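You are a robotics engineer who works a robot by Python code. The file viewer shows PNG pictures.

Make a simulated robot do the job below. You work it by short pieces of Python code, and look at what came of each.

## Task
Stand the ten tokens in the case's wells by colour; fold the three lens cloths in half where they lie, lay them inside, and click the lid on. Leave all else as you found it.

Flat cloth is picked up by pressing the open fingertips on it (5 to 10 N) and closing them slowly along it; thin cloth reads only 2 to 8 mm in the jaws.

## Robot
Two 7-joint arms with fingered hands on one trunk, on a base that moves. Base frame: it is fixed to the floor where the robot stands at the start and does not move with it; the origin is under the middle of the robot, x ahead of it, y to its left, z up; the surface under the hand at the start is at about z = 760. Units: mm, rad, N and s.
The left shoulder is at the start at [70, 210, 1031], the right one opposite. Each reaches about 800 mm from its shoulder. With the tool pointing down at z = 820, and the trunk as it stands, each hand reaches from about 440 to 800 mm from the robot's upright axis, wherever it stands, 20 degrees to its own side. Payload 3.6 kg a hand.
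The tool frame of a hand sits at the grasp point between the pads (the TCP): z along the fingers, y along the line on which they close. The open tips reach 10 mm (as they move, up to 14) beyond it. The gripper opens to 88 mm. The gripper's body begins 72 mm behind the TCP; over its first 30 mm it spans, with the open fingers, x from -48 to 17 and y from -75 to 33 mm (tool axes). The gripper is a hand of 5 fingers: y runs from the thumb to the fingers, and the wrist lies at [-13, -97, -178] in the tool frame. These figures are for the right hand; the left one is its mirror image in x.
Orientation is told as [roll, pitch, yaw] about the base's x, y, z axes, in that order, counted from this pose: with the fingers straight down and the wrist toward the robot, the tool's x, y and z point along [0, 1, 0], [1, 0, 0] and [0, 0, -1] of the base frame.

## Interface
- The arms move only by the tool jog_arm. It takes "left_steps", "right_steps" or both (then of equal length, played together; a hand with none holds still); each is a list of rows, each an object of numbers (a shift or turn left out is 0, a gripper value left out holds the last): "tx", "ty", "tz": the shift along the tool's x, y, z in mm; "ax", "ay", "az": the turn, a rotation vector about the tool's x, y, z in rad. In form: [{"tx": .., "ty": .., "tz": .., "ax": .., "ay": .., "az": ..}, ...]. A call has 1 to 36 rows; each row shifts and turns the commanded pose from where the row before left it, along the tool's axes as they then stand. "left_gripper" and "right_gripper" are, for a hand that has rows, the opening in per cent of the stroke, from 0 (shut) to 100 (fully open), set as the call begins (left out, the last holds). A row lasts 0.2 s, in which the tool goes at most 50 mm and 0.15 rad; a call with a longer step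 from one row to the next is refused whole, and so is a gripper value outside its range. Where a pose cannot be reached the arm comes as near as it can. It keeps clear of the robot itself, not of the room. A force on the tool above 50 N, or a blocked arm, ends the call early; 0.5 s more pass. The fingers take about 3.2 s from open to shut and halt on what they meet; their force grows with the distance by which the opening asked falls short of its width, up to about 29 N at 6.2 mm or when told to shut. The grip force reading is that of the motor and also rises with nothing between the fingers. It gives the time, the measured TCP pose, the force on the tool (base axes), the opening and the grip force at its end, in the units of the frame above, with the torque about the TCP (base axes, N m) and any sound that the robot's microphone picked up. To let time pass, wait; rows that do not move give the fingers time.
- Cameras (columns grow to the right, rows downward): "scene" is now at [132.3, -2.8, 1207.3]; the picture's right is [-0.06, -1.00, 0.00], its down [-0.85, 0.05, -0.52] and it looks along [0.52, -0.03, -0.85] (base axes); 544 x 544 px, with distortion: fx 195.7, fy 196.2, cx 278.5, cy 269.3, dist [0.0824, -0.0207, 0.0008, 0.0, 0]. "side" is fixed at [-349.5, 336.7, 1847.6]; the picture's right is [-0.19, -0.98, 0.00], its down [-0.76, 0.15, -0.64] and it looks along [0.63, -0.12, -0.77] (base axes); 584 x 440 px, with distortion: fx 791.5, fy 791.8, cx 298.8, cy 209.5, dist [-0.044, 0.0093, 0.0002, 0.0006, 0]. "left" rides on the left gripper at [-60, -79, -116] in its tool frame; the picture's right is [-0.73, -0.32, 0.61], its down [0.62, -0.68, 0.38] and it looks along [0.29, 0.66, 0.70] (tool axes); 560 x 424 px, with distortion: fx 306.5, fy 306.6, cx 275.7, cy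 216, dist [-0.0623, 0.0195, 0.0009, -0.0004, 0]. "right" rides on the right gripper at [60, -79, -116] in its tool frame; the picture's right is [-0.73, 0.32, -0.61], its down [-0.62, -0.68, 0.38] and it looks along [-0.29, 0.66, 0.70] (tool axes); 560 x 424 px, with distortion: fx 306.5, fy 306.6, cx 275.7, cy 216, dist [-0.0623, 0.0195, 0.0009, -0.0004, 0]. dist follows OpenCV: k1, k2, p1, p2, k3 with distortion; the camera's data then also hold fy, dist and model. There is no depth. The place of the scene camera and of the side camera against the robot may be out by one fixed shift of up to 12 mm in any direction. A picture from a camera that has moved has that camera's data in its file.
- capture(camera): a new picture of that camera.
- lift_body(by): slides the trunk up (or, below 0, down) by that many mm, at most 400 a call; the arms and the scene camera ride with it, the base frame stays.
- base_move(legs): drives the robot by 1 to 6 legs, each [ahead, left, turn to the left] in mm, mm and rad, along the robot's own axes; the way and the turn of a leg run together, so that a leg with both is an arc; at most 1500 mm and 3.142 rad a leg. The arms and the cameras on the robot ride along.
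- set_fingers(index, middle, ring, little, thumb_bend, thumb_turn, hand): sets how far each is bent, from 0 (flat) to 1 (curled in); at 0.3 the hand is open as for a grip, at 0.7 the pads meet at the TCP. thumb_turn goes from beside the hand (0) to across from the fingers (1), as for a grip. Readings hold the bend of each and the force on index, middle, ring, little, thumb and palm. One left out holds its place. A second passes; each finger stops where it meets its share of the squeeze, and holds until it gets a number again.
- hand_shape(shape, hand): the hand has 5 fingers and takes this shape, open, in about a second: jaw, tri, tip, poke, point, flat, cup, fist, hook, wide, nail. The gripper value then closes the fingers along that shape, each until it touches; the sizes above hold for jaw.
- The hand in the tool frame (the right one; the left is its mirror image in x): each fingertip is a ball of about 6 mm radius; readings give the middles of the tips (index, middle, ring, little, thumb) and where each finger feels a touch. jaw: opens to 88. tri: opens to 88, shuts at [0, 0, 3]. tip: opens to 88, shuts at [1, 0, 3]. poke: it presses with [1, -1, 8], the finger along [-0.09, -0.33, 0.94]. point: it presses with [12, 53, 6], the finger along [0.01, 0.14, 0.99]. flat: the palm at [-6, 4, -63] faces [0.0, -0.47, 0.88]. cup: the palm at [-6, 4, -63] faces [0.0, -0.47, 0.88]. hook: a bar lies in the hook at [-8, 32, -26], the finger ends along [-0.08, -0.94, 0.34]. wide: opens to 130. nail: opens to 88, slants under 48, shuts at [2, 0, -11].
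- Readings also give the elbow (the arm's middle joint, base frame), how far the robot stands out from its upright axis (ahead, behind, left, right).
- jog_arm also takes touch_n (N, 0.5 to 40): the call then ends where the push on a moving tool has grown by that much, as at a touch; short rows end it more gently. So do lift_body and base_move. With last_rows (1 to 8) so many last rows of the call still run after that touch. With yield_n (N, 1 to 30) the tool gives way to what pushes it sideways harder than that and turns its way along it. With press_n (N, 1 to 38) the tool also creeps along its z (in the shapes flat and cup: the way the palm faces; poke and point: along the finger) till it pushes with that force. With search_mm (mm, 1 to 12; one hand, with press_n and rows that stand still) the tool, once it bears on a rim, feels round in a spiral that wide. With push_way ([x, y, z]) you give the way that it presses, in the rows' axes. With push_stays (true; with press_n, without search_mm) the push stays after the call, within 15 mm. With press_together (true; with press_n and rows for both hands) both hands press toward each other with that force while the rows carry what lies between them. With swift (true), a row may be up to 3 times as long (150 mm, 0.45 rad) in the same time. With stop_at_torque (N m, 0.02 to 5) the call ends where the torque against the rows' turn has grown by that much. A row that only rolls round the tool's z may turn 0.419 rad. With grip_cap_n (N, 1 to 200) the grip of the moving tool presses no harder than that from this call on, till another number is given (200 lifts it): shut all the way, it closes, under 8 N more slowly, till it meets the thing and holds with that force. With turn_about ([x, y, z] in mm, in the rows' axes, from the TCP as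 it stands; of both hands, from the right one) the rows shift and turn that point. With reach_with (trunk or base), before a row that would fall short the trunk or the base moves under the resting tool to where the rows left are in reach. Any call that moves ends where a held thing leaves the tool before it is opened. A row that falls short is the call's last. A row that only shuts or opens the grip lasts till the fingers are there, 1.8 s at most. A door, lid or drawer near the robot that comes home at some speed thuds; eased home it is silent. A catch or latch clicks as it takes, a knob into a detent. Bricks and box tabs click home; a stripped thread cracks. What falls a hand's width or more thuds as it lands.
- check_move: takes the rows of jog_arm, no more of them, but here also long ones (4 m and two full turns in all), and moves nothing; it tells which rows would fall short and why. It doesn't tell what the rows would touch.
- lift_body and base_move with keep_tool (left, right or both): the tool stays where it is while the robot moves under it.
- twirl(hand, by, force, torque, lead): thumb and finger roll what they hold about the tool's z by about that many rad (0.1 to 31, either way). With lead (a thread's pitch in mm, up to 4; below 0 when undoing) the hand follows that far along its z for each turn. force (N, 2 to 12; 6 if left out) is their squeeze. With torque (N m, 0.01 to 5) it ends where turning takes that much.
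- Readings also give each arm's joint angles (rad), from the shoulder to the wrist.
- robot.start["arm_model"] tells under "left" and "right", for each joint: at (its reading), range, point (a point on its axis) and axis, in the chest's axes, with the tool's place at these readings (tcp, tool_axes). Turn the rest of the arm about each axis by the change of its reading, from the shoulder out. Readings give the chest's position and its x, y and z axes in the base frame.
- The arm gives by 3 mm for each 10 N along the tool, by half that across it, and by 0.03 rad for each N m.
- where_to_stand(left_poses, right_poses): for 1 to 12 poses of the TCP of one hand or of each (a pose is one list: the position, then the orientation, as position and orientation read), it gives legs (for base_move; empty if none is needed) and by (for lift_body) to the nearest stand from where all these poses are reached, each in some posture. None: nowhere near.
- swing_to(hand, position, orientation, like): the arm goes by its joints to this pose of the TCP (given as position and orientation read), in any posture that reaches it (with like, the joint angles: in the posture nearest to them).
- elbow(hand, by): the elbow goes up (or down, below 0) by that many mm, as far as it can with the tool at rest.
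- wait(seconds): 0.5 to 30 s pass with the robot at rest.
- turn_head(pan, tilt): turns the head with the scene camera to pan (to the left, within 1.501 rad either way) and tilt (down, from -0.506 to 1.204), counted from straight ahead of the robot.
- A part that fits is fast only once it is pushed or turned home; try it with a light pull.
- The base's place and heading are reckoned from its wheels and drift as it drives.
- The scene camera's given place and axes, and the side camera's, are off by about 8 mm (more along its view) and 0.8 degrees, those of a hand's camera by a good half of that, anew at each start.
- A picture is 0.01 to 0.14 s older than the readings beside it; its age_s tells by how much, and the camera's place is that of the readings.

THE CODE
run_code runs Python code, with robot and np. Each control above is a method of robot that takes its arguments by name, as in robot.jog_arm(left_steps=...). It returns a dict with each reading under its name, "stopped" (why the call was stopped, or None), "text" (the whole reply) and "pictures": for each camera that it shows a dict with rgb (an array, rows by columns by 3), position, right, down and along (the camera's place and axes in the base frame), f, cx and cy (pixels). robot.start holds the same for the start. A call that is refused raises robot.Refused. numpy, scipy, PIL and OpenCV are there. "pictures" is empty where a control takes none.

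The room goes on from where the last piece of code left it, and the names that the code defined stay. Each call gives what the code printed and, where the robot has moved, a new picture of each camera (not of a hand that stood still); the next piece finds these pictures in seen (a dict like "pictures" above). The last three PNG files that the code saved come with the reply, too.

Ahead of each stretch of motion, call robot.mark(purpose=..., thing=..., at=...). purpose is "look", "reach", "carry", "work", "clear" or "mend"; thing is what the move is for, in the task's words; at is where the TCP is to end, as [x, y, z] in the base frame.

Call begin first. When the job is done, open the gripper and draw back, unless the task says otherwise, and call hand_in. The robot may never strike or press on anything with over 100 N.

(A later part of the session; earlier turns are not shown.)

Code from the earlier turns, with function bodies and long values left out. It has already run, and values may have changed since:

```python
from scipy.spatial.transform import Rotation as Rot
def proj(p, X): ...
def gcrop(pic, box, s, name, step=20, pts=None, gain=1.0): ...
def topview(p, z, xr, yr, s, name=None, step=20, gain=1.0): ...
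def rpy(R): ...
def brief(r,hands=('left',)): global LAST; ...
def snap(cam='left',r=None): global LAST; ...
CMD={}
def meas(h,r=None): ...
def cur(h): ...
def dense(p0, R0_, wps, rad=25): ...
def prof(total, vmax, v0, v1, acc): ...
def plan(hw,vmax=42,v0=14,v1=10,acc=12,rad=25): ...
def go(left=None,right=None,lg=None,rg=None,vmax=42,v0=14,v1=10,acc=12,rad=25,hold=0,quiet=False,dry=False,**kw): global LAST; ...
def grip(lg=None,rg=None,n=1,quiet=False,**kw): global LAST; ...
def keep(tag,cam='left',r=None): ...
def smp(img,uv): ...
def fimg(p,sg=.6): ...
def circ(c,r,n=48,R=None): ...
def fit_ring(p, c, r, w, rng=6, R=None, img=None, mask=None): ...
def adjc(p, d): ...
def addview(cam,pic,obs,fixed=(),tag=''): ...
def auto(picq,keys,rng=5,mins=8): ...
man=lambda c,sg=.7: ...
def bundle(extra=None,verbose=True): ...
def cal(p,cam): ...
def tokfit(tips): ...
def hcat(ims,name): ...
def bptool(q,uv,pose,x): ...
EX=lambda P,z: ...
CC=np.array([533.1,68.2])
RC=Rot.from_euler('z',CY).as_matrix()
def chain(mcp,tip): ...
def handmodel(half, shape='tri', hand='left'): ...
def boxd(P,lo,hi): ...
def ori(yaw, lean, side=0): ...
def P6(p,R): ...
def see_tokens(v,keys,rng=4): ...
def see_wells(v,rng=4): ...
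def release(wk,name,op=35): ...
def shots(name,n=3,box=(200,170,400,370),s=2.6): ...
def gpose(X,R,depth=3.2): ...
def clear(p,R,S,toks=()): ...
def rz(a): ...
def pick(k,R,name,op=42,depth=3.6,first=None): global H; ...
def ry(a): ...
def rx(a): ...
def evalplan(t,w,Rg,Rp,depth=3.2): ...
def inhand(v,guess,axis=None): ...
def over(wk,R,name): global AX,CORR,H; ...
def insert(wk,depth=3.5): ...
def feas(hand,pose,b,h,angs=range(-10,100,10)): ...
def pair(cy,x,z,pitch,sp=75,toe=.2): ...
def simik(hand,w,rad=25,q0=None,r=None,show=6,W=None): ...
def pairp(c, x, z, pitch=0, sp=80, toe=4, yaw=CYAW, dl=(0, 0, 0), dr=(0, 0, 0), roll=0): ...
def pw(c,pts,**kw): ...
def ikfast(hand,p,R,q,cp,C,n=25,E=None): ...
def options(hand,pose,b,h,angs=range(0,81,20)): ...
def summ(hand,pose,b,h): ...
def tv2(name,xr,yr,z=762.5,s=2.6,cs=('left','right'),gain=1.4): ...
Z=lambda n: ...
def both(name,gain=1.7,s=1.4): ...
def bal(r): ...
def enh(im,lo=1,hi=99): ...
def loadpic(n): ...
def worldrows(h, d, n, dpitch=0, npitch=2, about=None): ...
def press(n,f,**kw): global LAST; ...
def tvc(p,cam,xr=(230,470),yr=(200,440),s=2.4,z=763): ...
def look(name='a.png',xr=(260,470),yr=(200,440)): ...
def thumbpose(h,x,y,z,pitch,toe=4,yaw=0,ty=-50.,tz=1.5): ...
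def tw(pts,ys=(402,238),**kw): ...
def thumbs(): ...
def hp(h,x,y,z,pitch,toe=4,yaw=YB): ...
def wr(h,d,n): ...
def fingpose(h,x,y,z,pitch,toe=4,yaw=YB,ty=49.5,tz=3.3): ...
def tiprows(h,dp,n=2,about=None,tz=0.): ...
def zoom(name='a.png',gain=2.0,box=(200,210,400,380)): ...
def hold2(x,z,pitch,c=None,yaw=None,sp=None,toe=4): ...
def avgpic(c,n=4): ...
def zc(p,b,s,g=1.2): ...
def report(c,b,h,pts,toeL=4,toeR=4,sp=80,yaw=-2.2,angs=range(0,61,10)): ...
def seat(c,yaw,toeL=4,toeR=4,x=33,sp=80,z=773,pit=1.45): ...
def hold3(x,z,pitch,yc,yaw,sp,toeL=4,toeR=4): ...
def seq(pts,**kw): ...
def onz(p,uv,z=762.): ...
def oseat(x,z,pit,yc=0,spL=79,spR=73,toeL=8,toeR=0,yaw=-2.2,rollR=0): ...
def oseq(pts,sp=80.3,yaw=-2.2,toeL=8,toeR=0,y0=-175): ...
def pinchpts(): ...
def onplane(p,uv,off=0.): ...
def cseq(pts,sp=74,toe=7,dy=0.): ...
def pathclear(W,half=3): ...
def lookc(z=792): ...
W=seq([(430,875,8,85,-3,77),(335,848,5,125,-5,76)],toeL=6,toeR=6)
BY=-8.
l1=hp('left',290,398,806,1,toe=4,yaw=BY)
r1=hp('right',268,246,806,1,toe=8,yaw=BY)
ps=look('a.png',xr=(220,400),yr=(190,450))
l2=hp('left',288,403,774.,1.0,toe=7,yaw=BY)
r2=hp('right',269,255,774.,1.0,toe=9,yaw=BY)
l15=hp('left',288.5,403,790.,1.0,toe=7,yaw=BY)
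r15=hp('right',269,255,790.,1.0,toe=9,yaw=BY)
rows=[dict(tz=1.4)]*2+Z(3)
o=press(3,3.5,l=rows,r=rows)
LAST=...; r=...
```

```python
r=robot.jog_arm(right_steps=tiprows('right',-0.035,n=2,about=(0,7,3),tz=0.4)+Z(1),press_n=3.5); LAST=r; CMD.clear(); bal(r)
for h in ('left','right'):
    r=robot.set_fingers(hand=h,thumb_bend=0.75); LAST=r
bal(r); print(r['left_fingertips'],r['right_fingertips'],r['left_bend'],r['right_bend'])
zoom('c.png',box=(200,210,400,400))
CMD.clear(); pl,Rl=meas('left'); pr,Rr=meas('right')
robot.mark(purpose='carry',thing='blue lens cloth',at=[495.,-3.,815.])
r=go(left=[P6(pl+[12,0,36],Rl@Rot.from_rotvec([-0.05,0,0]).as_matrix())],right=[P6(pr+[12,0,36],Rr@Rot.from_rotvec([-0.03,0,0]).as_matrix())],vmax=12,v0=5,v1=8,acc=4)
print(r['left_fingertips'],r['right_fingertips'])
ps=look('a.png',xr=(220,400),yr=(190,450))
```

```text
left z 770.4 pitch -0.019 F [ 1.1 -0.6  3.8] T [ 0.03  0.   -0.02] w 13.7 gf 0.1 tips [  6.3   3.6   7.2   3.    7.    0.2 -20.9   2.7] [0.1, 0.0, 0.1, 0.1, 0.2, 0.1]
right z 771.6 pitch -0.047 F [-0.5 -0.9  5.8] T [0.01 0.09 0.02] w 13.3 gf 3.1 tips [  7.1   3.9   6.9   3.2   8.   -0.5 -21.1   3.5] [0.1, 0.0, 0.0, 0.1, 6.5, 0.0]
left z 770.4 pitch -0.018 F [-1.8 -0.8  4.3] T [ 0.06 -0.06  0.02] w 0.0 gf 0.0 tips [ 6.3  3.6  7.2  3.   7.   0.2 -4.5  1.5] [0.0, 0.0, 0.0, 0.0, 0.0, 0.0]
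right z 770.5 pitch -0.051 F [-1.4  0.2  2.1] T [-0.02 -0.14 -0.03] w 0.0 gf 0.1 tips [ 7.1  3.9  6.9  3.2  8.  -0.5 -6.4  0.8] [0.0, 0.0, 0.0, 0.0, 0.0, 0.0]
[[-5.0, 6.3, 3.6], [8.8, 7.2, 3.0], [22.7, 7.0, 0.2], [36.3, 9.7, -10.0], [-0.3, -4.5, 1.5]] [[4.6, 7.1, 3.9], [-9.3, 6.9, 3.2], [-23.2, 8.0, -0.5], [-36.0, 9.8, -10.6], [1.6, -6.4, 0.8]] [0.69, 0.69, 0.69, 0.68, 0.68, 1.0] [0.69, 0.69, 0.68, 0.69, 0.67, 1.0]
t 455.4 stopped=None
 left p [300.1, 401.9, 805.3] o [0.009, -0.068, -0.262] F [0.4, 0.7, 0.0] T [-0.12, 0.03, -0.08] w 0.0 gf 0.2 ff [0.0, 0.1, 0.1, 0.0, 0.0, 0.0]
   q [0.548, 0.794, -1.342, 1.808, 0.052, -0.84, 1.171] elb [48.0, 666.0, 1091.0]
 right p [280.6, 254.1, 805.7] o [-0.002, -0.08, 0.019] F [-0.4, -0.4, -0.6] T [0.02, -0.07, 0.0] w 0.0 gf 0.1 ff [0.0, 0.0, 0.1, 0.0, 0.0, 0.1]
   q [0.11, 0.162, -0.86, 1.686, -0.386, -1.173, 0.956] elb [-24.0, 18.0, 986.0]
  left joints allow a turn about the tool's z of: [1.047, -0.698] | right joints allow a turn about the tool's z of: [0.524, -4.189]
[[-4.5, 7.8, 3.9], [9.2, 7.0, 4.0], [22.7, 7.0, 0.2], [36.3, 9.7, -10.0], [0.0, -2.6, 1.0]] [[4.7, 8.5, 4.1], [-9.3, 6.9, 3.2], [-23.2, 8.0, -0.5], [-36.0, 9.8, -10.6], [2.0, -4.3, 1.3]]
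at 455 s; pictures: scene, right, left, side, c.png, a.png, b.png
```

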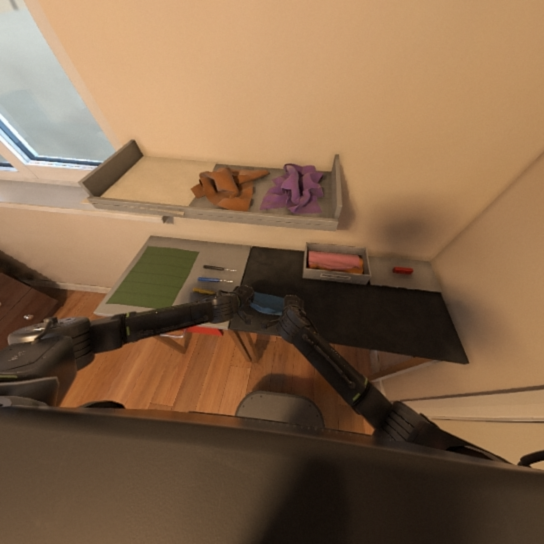

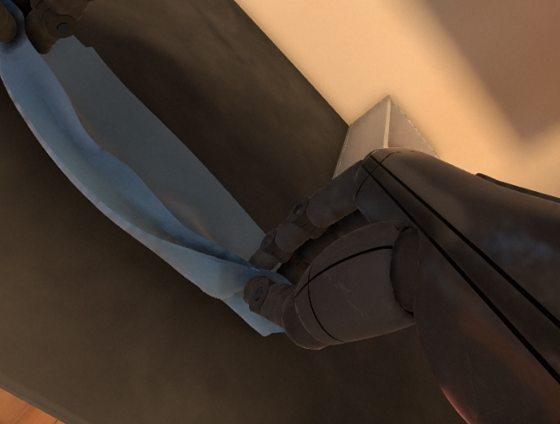

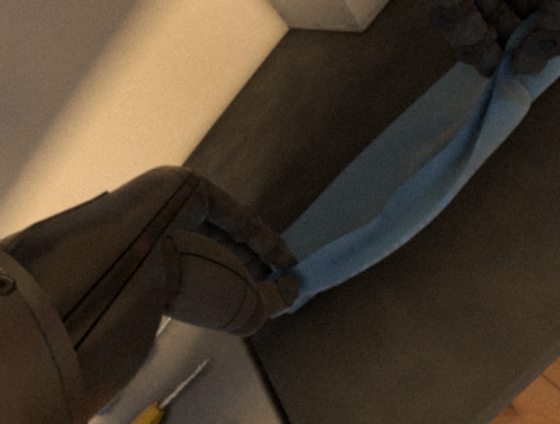

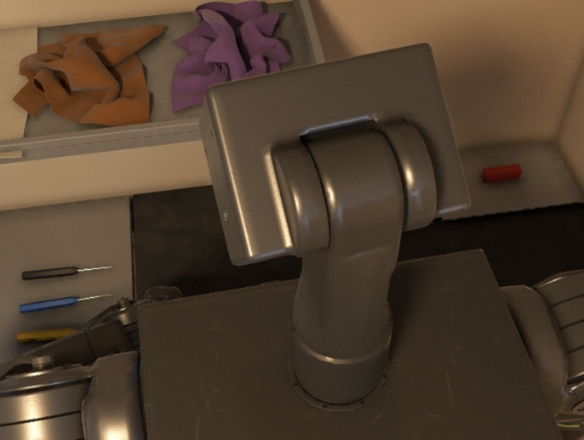

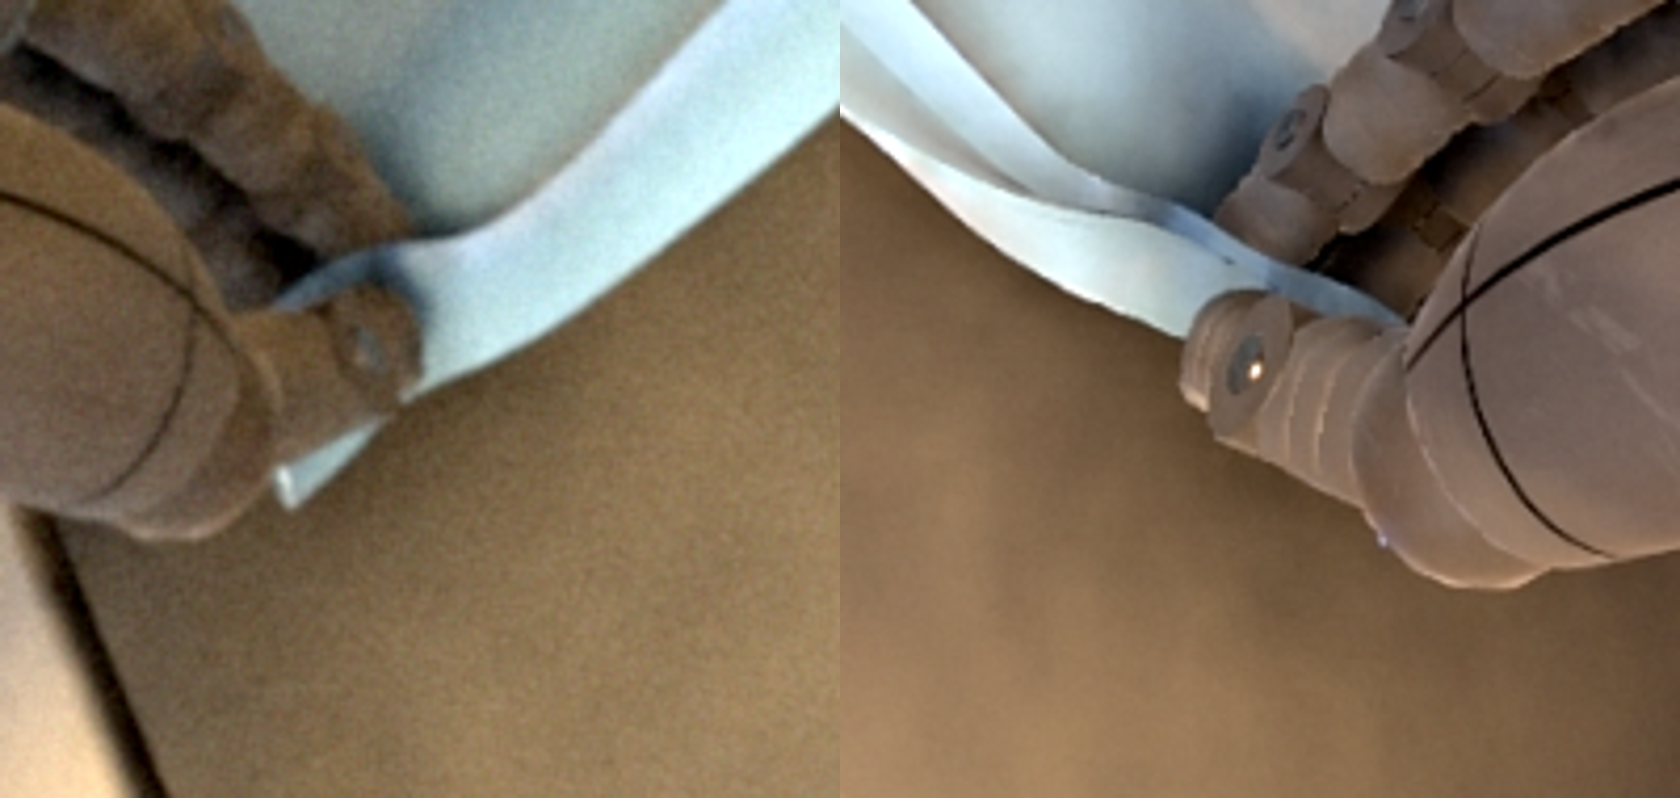

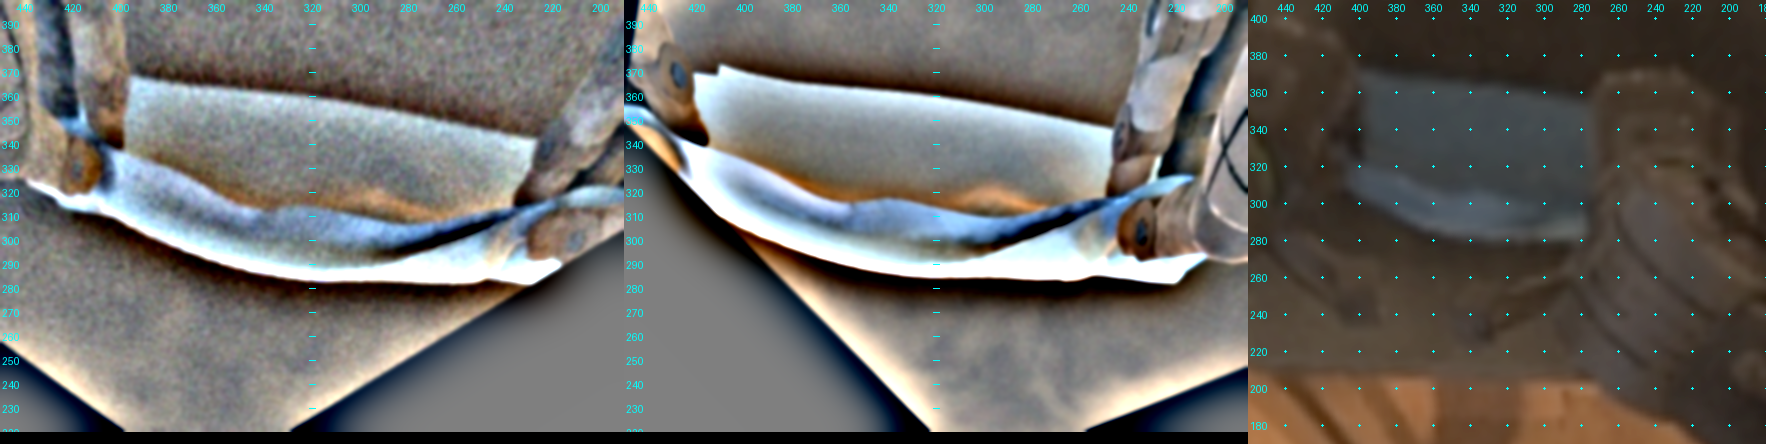

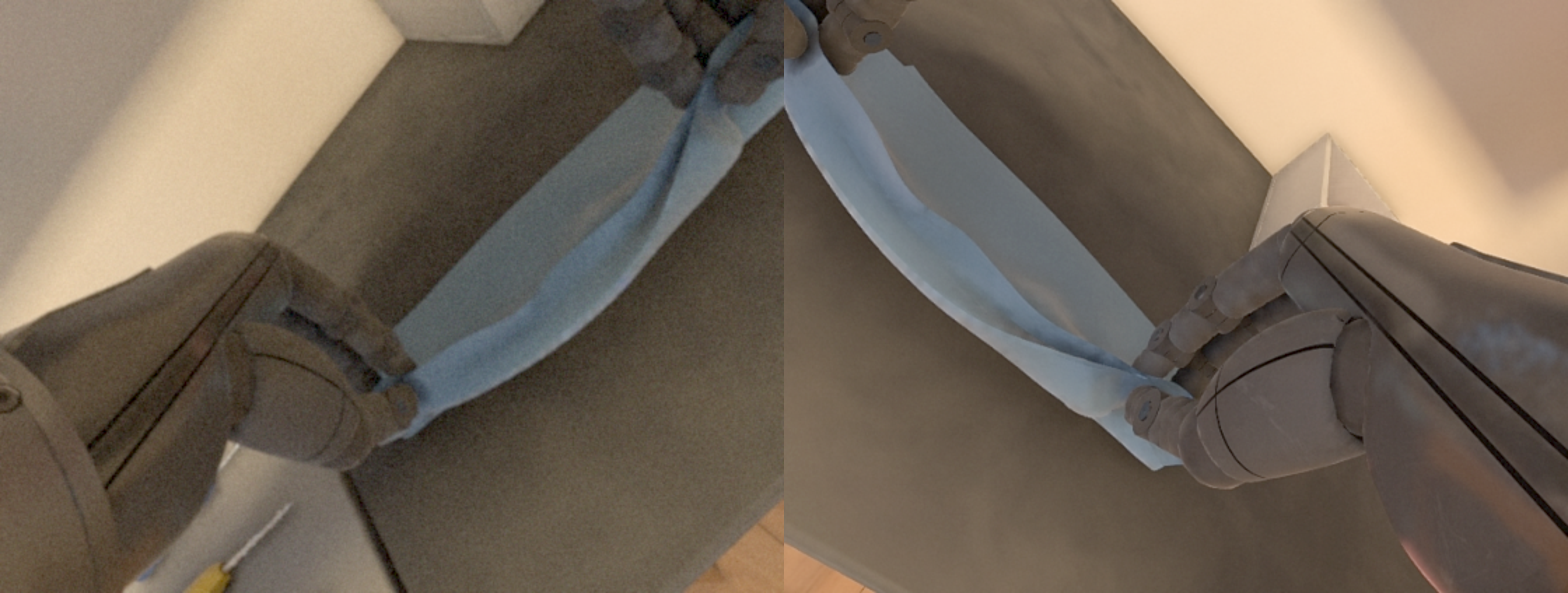

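```python
W=seq([(322,865,14,324,-6.5,75),(355,935,24,305,-4,75.5),(378,955,28,280,-1.6,75.5)],toeL=7.5,toeR=7.5)
go(**W,dry=True)
r=go(**W,vmax=30,v0=8,v1=8,acc=7)
ps={c:avgpic(c) for c in ('left','right')}
hcat([gcrop(ps[c],(0,0,560,424),1.6,None,40,gain=1.7) for c in ('left','right')],'b.png')
```

```text
8 rows every row is in reach
left fingertips at the last pose, as now bent (base frame): [[389.0, 348.0, 954.0], [390.0, 362.0, 954.0], [391.0, 376.0, 959.0], [390.0, 389.0, 969.0], [378.0, 355.0, 951.0]]
right fingertips at the last pose, as now bent (base frame): [[384.0, 209.0, 954.0], [384.0, 195.0, 955.0], [385.0, 182.0, 959.0], [382.0, 169.0, 969.0], [372.0, 205.0, 950.0]]
t 457.9 stopped=None
 left p [380.7, 354.0, 954.0] o [0.075, -0.482, -0.183] F [-0.1, 0.1, 0.8] T [0.03, 0.06, -0.09] w 0.0 gf 0.0 ff [0.0, 0.0, 0.0, 0.1, 0.0, 0.0]
   q [0.627, 0.693, -1.216, 1.991, -0.257, -1.098, 1.257] elb [77.0, 642.0, 1089.0]
 right p [376.1, 204.2, 953.7] o [-0.073, -0.482, 0.119] F [1.2, 0.5, 0.8] T [-0.07, 0.21, -0.1] w 0.0 gf 0.1 ff [0.0, 0.0, 0.1, 0.0, 0.0, 0.0]
   q [0.255, 0.321, -0.787, 1.948, -0.429, -1.107, 0.848] elb [19.0, -31.0, 1005.0]
  left joints allow a turn about the tool's z of: [1.396, -1.047] | right joints allow a turn about the tool's z of: [0.873, -5.061]
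at 458 s; pictures: scene, right, left, side, b.png
```

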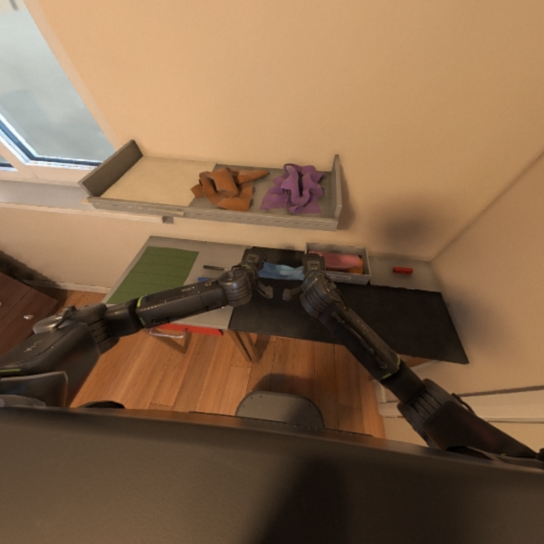

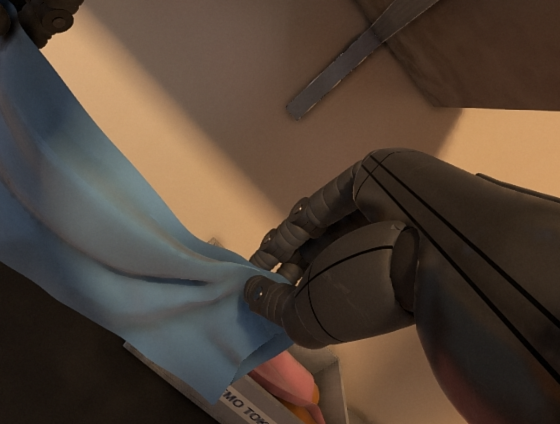

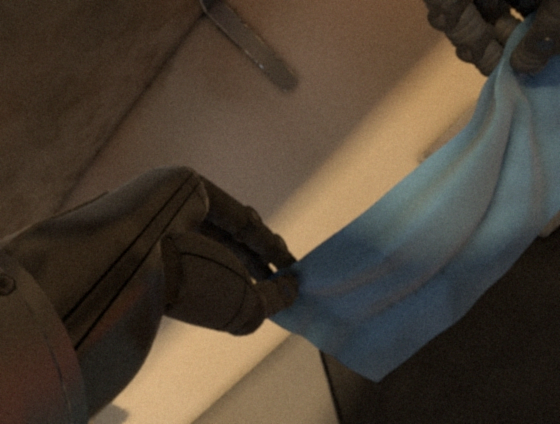

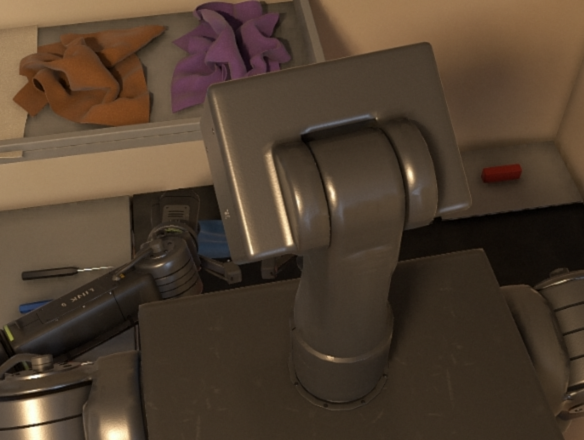

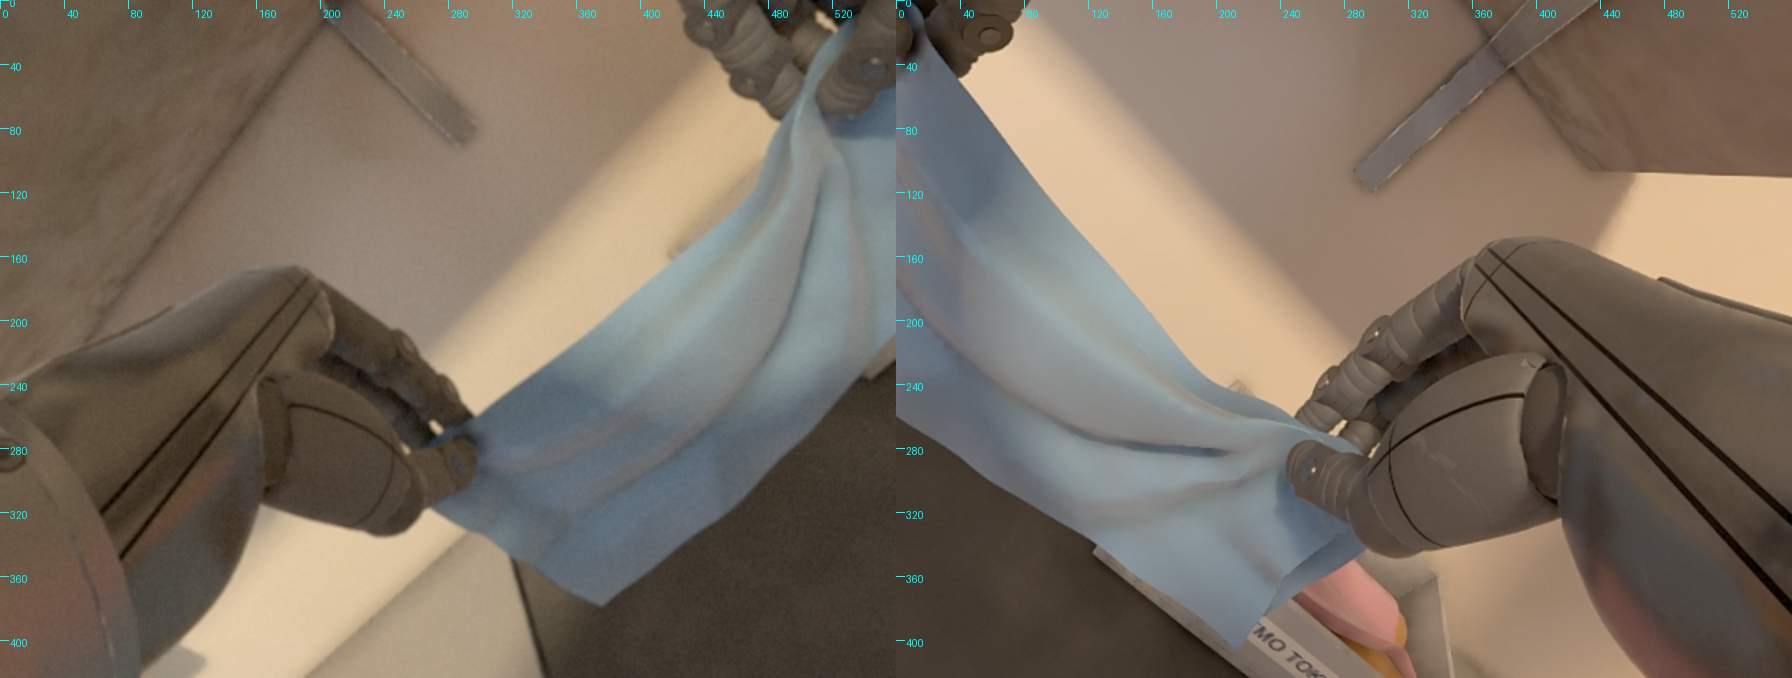

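```python
print(pinchpts())
L_=cal(ps['left'],'left'); R_=cal(ps['right'],'right')
for uv in [(377,380),(268,318),(460,318),(540,220),(400,185)]: print('L',uv,onplane(L_,uv),onplane(L_,uv,-8),onplane(L_,uv,8))
for uv in [(217,403),(232,383),(292,344),(128,341),(50,293),(130,168)]: print('R',uv,onplane(R_,uv),onplane(R_,uv,-8),onplane(R_,uv,8))
hcat([zc(ps['left'],(250,280,410,414),5.5),zc(ps['right'],(160,290,320,424),5.5)],'a.png')
```

```text
{'left': array([383.6, 354.9, 953.1]), 'right': array([378.6, 204.4, 952.5])}
L (377, 380) [ 89.8 -96.9 855.9] [ 85.8 -87.1 865.7] [  93.9 -106.7  846.1]
L (268, 318) [ 97.1  -9.8 942.9] [ 92.7  -5.1 947.6] [101.6 -14.5 938.2]
L (460, 318) [  25.8 -100.3  852.5] [ 25.5 -90.3 862.5] [  26.  -110.3  842.5]
L (540, 220) [-41.9 -82.4 870.3] [-38.3 -73.5 879.3] [-45.6 -91.4 861.4]
L (400, 185) [ -0.4  -7.1 945.7] [  0.9  -2.6 950.2] [ -1.6 -11.6 941.1]
R (217, 403) [-117.3  -76.9  875.9] [-111.5  -67.6  885.1] [-123.2  -86.2  866.6]
R (232, 383) [-111.5  -58.3  894.5] [-106.1  -50.3  902.5] [-116.9  -66.4  886.4]
R (292, 344) [-111.2  -14.1  938.7] [-105.8   -8.9  943.8] [-116.6  -19.2  933.6]
R (128, 341) [-55.7 -82.8 870. ] [-53.9 -73.1 879.7] [-57.5 -92.4 860.4]
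R (50, 293) [ -9.3 -92.1 860.7] [-10.6 -81.9 870.9] [  -8.  -102.4  850.4]
R (130, 168) [  1.3  -6.  946.8] [ -0.7  -1.4 951.4] [  3.3 -10.6 942.2]
at 458 s; pictures: a.png
```

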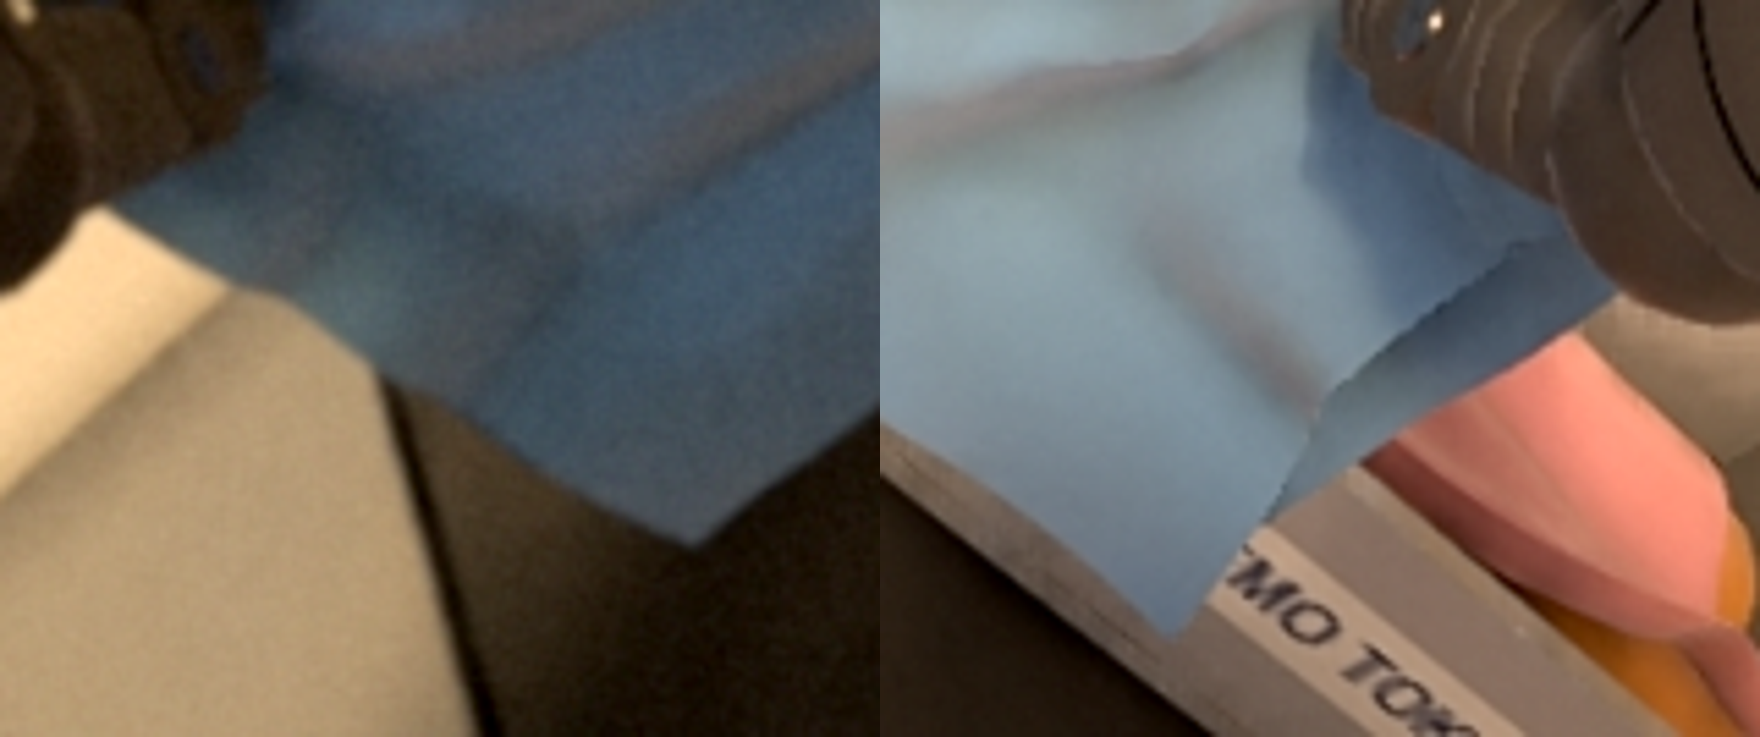

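```python
r=robot.base_move(legs=[[27,-170,-0.008]]); CMD.clear(); brief(r,('left','right')); print(r['robot x, y, heading'])
ps={c:avgpic(c,6) for c in ('scene','left','right','side')}
def casepts(z=825.5):
    o=[]
    for sx,sy in [(-76,-131),(-76,131),(76,131),(76,-131),(-70,-125),(-70,125),(70,125),(70,-125)]:
        o.append(np.r_[CC[:2],0]+np.array(RC)@np.array([sx,sy,z]))
    for sx,sy in [(-76,-131),(-76,131)]: o.append(np.r_[CC[:2],0]+np.array(RC)@np.array([sx,sy,761.]))
    return np.array(o)
hcat([gcrop(ps[c],(0,0,560,424),1.6,None,40,gain=1.7,pts=proj(cal(ps[c],c),casepts())) for c in ('left','right')],'b.png')
gcrop(ps['scene'],(245,230,345,300),10,'a.png',10,gain=1.4,pts=proj(cal(ps['scene'],'scene'),casepts()))
```

```text
t 460.8 stopped=None
 left p [408.7, 177.6, 954.1] o [0.077, -0.482, -0.19] F [0.1, 0.1, 1.3] T [0.03, 0.13, -0.08] w 0.0 gf 0.1 ff [0.0, 0.0, 0.1, 0.1, 0.0, 0.0]
   q [0.625, 0.695, -1.215, 1.993, -0.257, -1.098, 1.257] elb [107.0, 469.0, 1089.0]
 right p [403.3, 27.6, 953.5] o [-0.072, -0.482, 0.112] F [1.4, 0.7, 0.9] T [-0.08, 0.23, -0.1] w 0.0 gf 0.0 ff [0.0, 0.1, 0.0, 0.0, 0.0, 0.0]
   q [0.253, 0.323, -0.787, 1.948, -0.429, -1.107, 0.848] elb [44.0, -204.0, 1005.0]
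[-124.8, 85.3, -0.001]
at 461 s; pictures: scene, right, left, side, b.png, a.png
```

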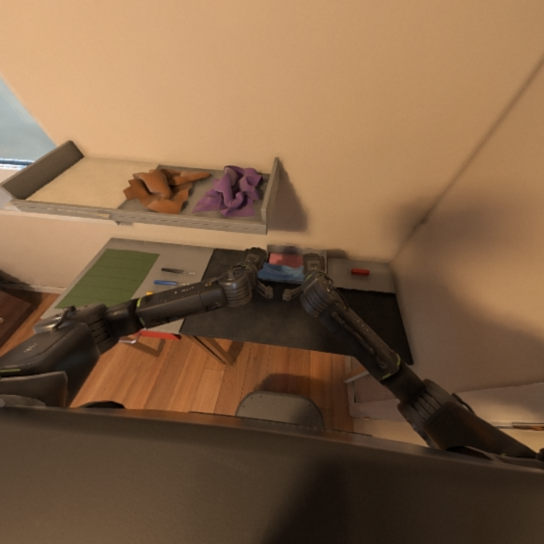

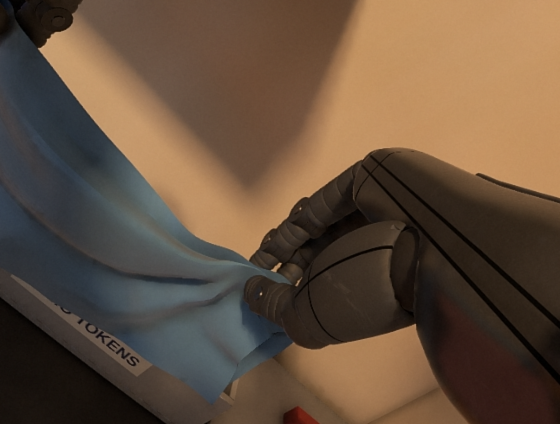

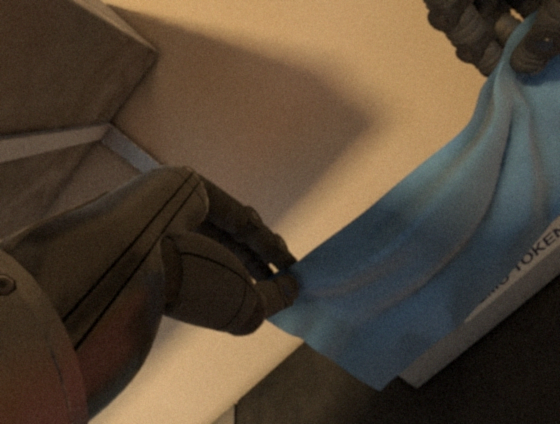

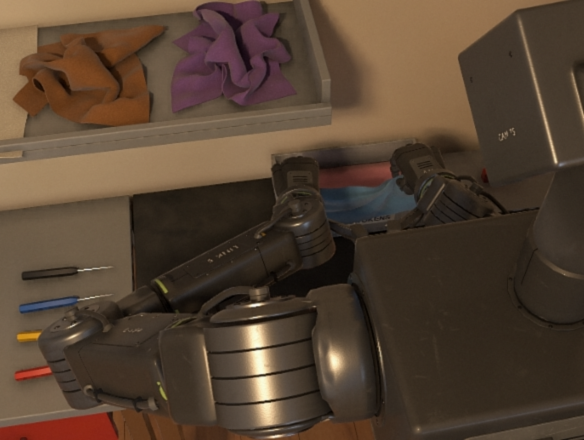

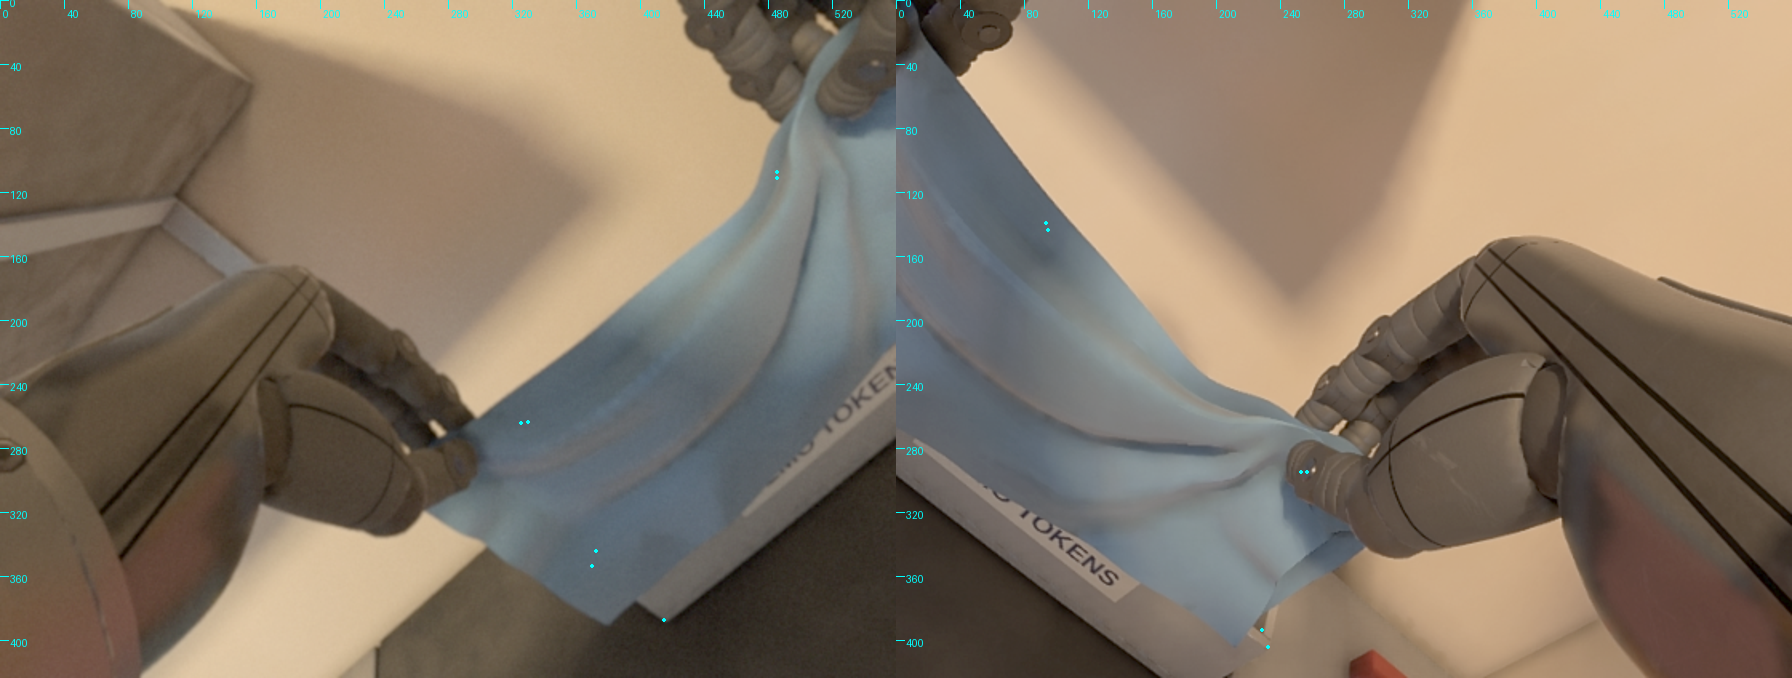

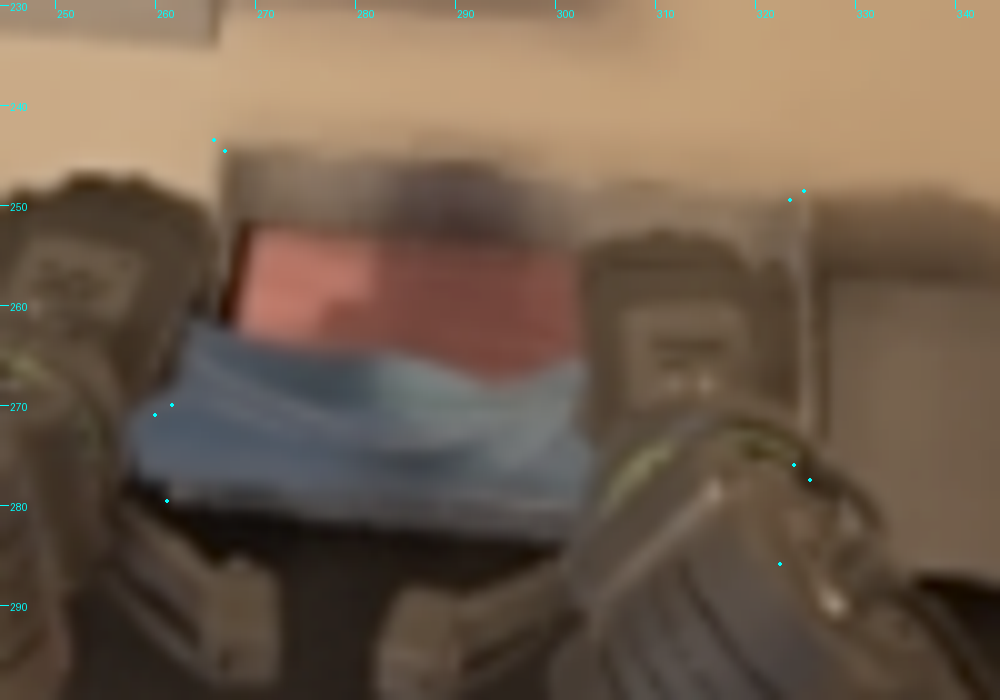

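```python
kw=dict(sp=75.5,toe=7.5,dy=5)
WA=cseq([(478,946,29),(518,932,31),(555,920,33),(571,908,34)],**kw)
WB=cseq([(570,897,33),(564,889,32),(566,880,32)],**kw)
WC=cseq([(544,848,24),(514,825,13),(496,817,6)],**kw)
pathclear({h:WA[h]+WB[h]+WC[h] for h in WA},half=7)
go(left=WA['left']+WB['left']+WC['left'],right=WA['right']+WB['right']+WC['right'],dry=True)
robot.mark(purpose='carry',thing='blue lens cloth',at=[float(v) for v in WC['right'][-1][:3]])
r=go(**WA,vmax=30,v0=10,v1=6,acc=7)
ps={c:avgpic(c) for c in ('scene','left','right','side')}
hcat([gcrop(ps[c],(0,0,560,424),1.4,None,0,gain=1.7) for c in ('left','right')],'b.png')
gcrop(ps['side'],(250,90,480,260),5,'a.png',0,gain=1.3)
```

```text
left [480. 150. 946.] {} shelf 29
left [520. 149. 932.] {} shelf 31
left [557. 148. 920.] {} shelf 47
left [573. 148. 908.] {} shelf 62
left [572. 148. 897.] {} shelf 70
left [566. 148. 889.] {} shelf 75
left [568. 148. 880.] {} shelf 84
left [546. 148. 848.] {} shelf 93
left [516. 149. 825.] {'left': 10.9} shelf 88
left [498. 150. 817.] {'front': 10.2, 'left': 4.8} shelf 81
right [476.  -1. 946.] {} shelf 130
right [516.  -2. 932.] {} shelf 131
right [553.  -3. 920.] {} shelf 139
right [569.  -3. 908.] {} shelf 148
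right [568.  -3. 897.] {} shelf 153
right [562.  -3. 889.] {} shelf 155
right [564.  -3. 880.] {} shelf 161
right [542.  -3. 848.] {} shelf 167
right [512.  -2. 825.] {} shelf 163
right [494.  -1. 817.] {'front': 10.2, 'right': 14.3} shelf 159
12 rows every row is in reach
left fingertips at the last pose, as now bent (base frame): [[505.0, 144.0, 814.0], [506.0, 158.0, 814.0], [509.0, 172.0, 818.0], [511.0, 185.0, 828.0], [495.0, 151.0, 817.0]]
right fingertips at the last pose, as now bent (base frame): [[502.0, 5.0, 814.0], [502.0, -9.0, 815.0], [504.0, -23.0, 818.0], [505.0, -35.0, 828.0], [490.0, 1.0, 816.0]]
t 463.5 stopped=None
 left p [572.4, 148.4, 907.8] o [0.089, -0.585, -0.19] F [-0.2, 0.3, 1.4] T [0.02, 0.12, -0.06] w 0.0 gf 0.1 ff [0.0, 0.1, 0.0, 0.0, 0.1, 0.1]
   q [0.787, 0.286, -1.155, 1.119, -0.443, -0.625, 1.377] elb [172.0, 355.0, 1083.0]
 right p [568.7, -2.4, 907.9] o [-0.082, -0.588, 0.126] F [1.4, 0.3, 1.9] T [-0.08, 0.31, -0.07] w 0.0 gf 0.0 ff [0.1, 0.1, 0.0, 0.0, 0.0, 0.0]
   q [0.552, 0.155, -0.667, 1.162, -0.513, -0.546, 0.97] elb [129.0, -157.0, 1040.0]
  left joints allow a turn about the tool's z of: [1.745, -1.396] | right joints allow a turn about the tool's z of: [1.047, -1.92]
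at 464 s; pictures: scene, right, left, side, b.png, a.png
```

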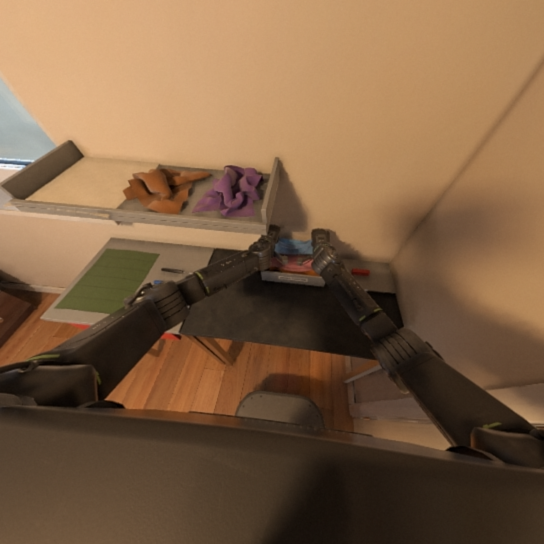

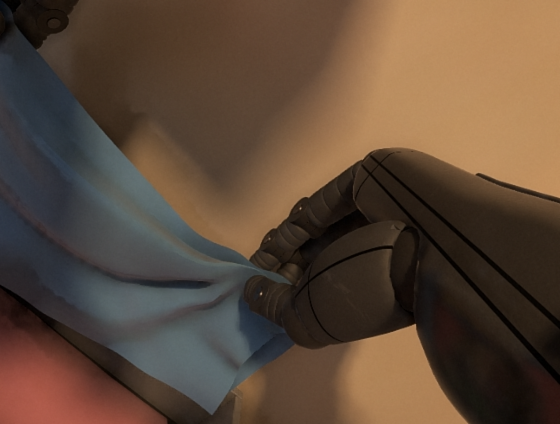

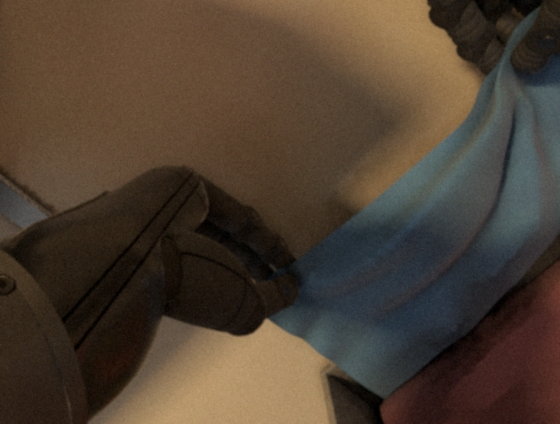

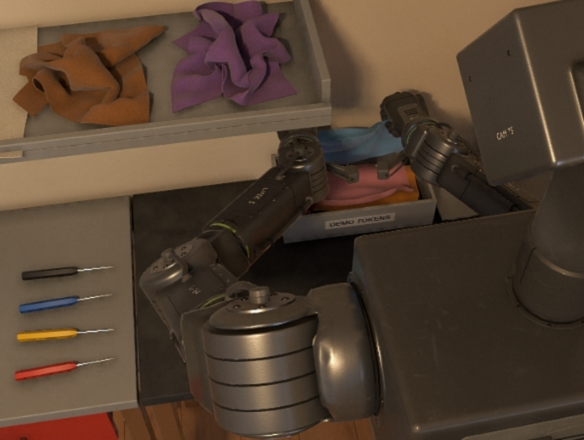

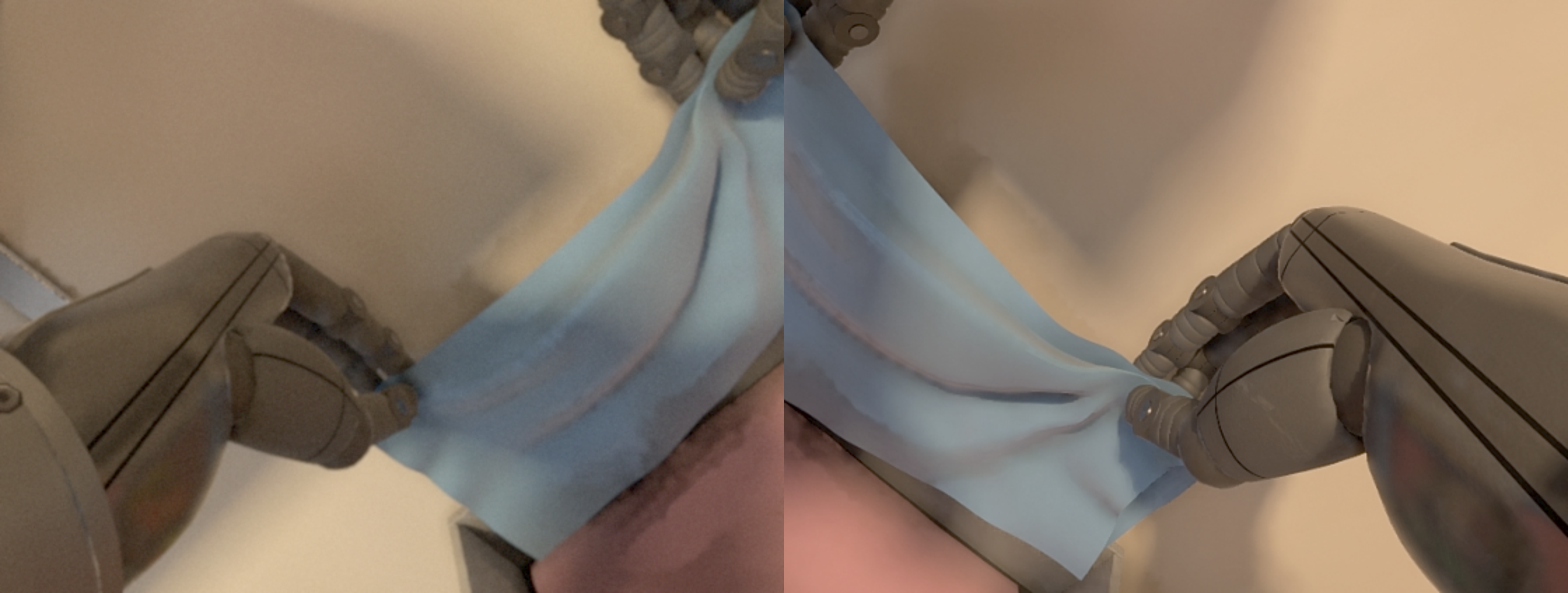

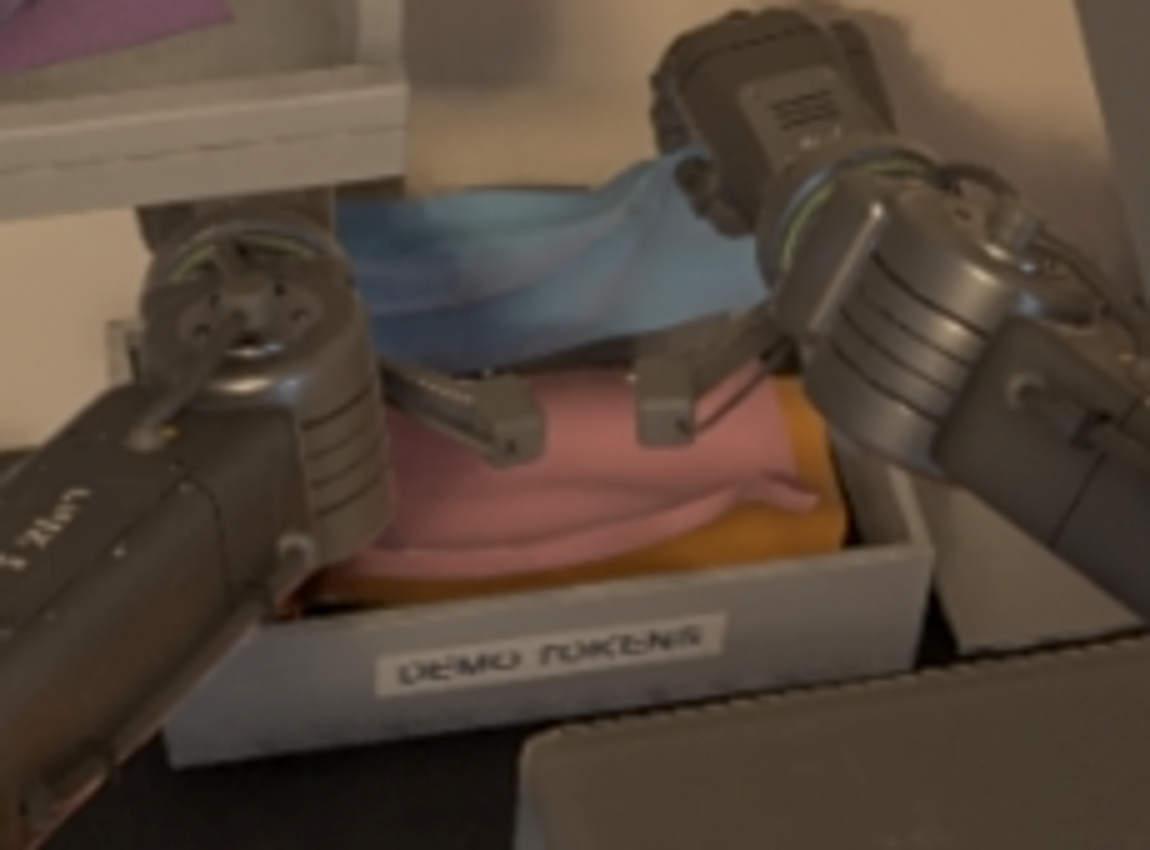

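```python
r=go(**WB,vmax=10,v0=6,v1=5,acc=4,rad=8,quiet=True)
ps={c:avgpic(c) for c in ('scene','left','right','side')}
hcat([gcrop(ps[c],(0,0,560,424),1.4,None,0,gain=1.7) for c in ('left','right')],'b.png')
gcrop(ps['side'],(250,90,480,260),5,'a.png',0,gain=1.3)
```

```text
at 465 s; pictures: scene, right, left, side, b.png, a.png
```

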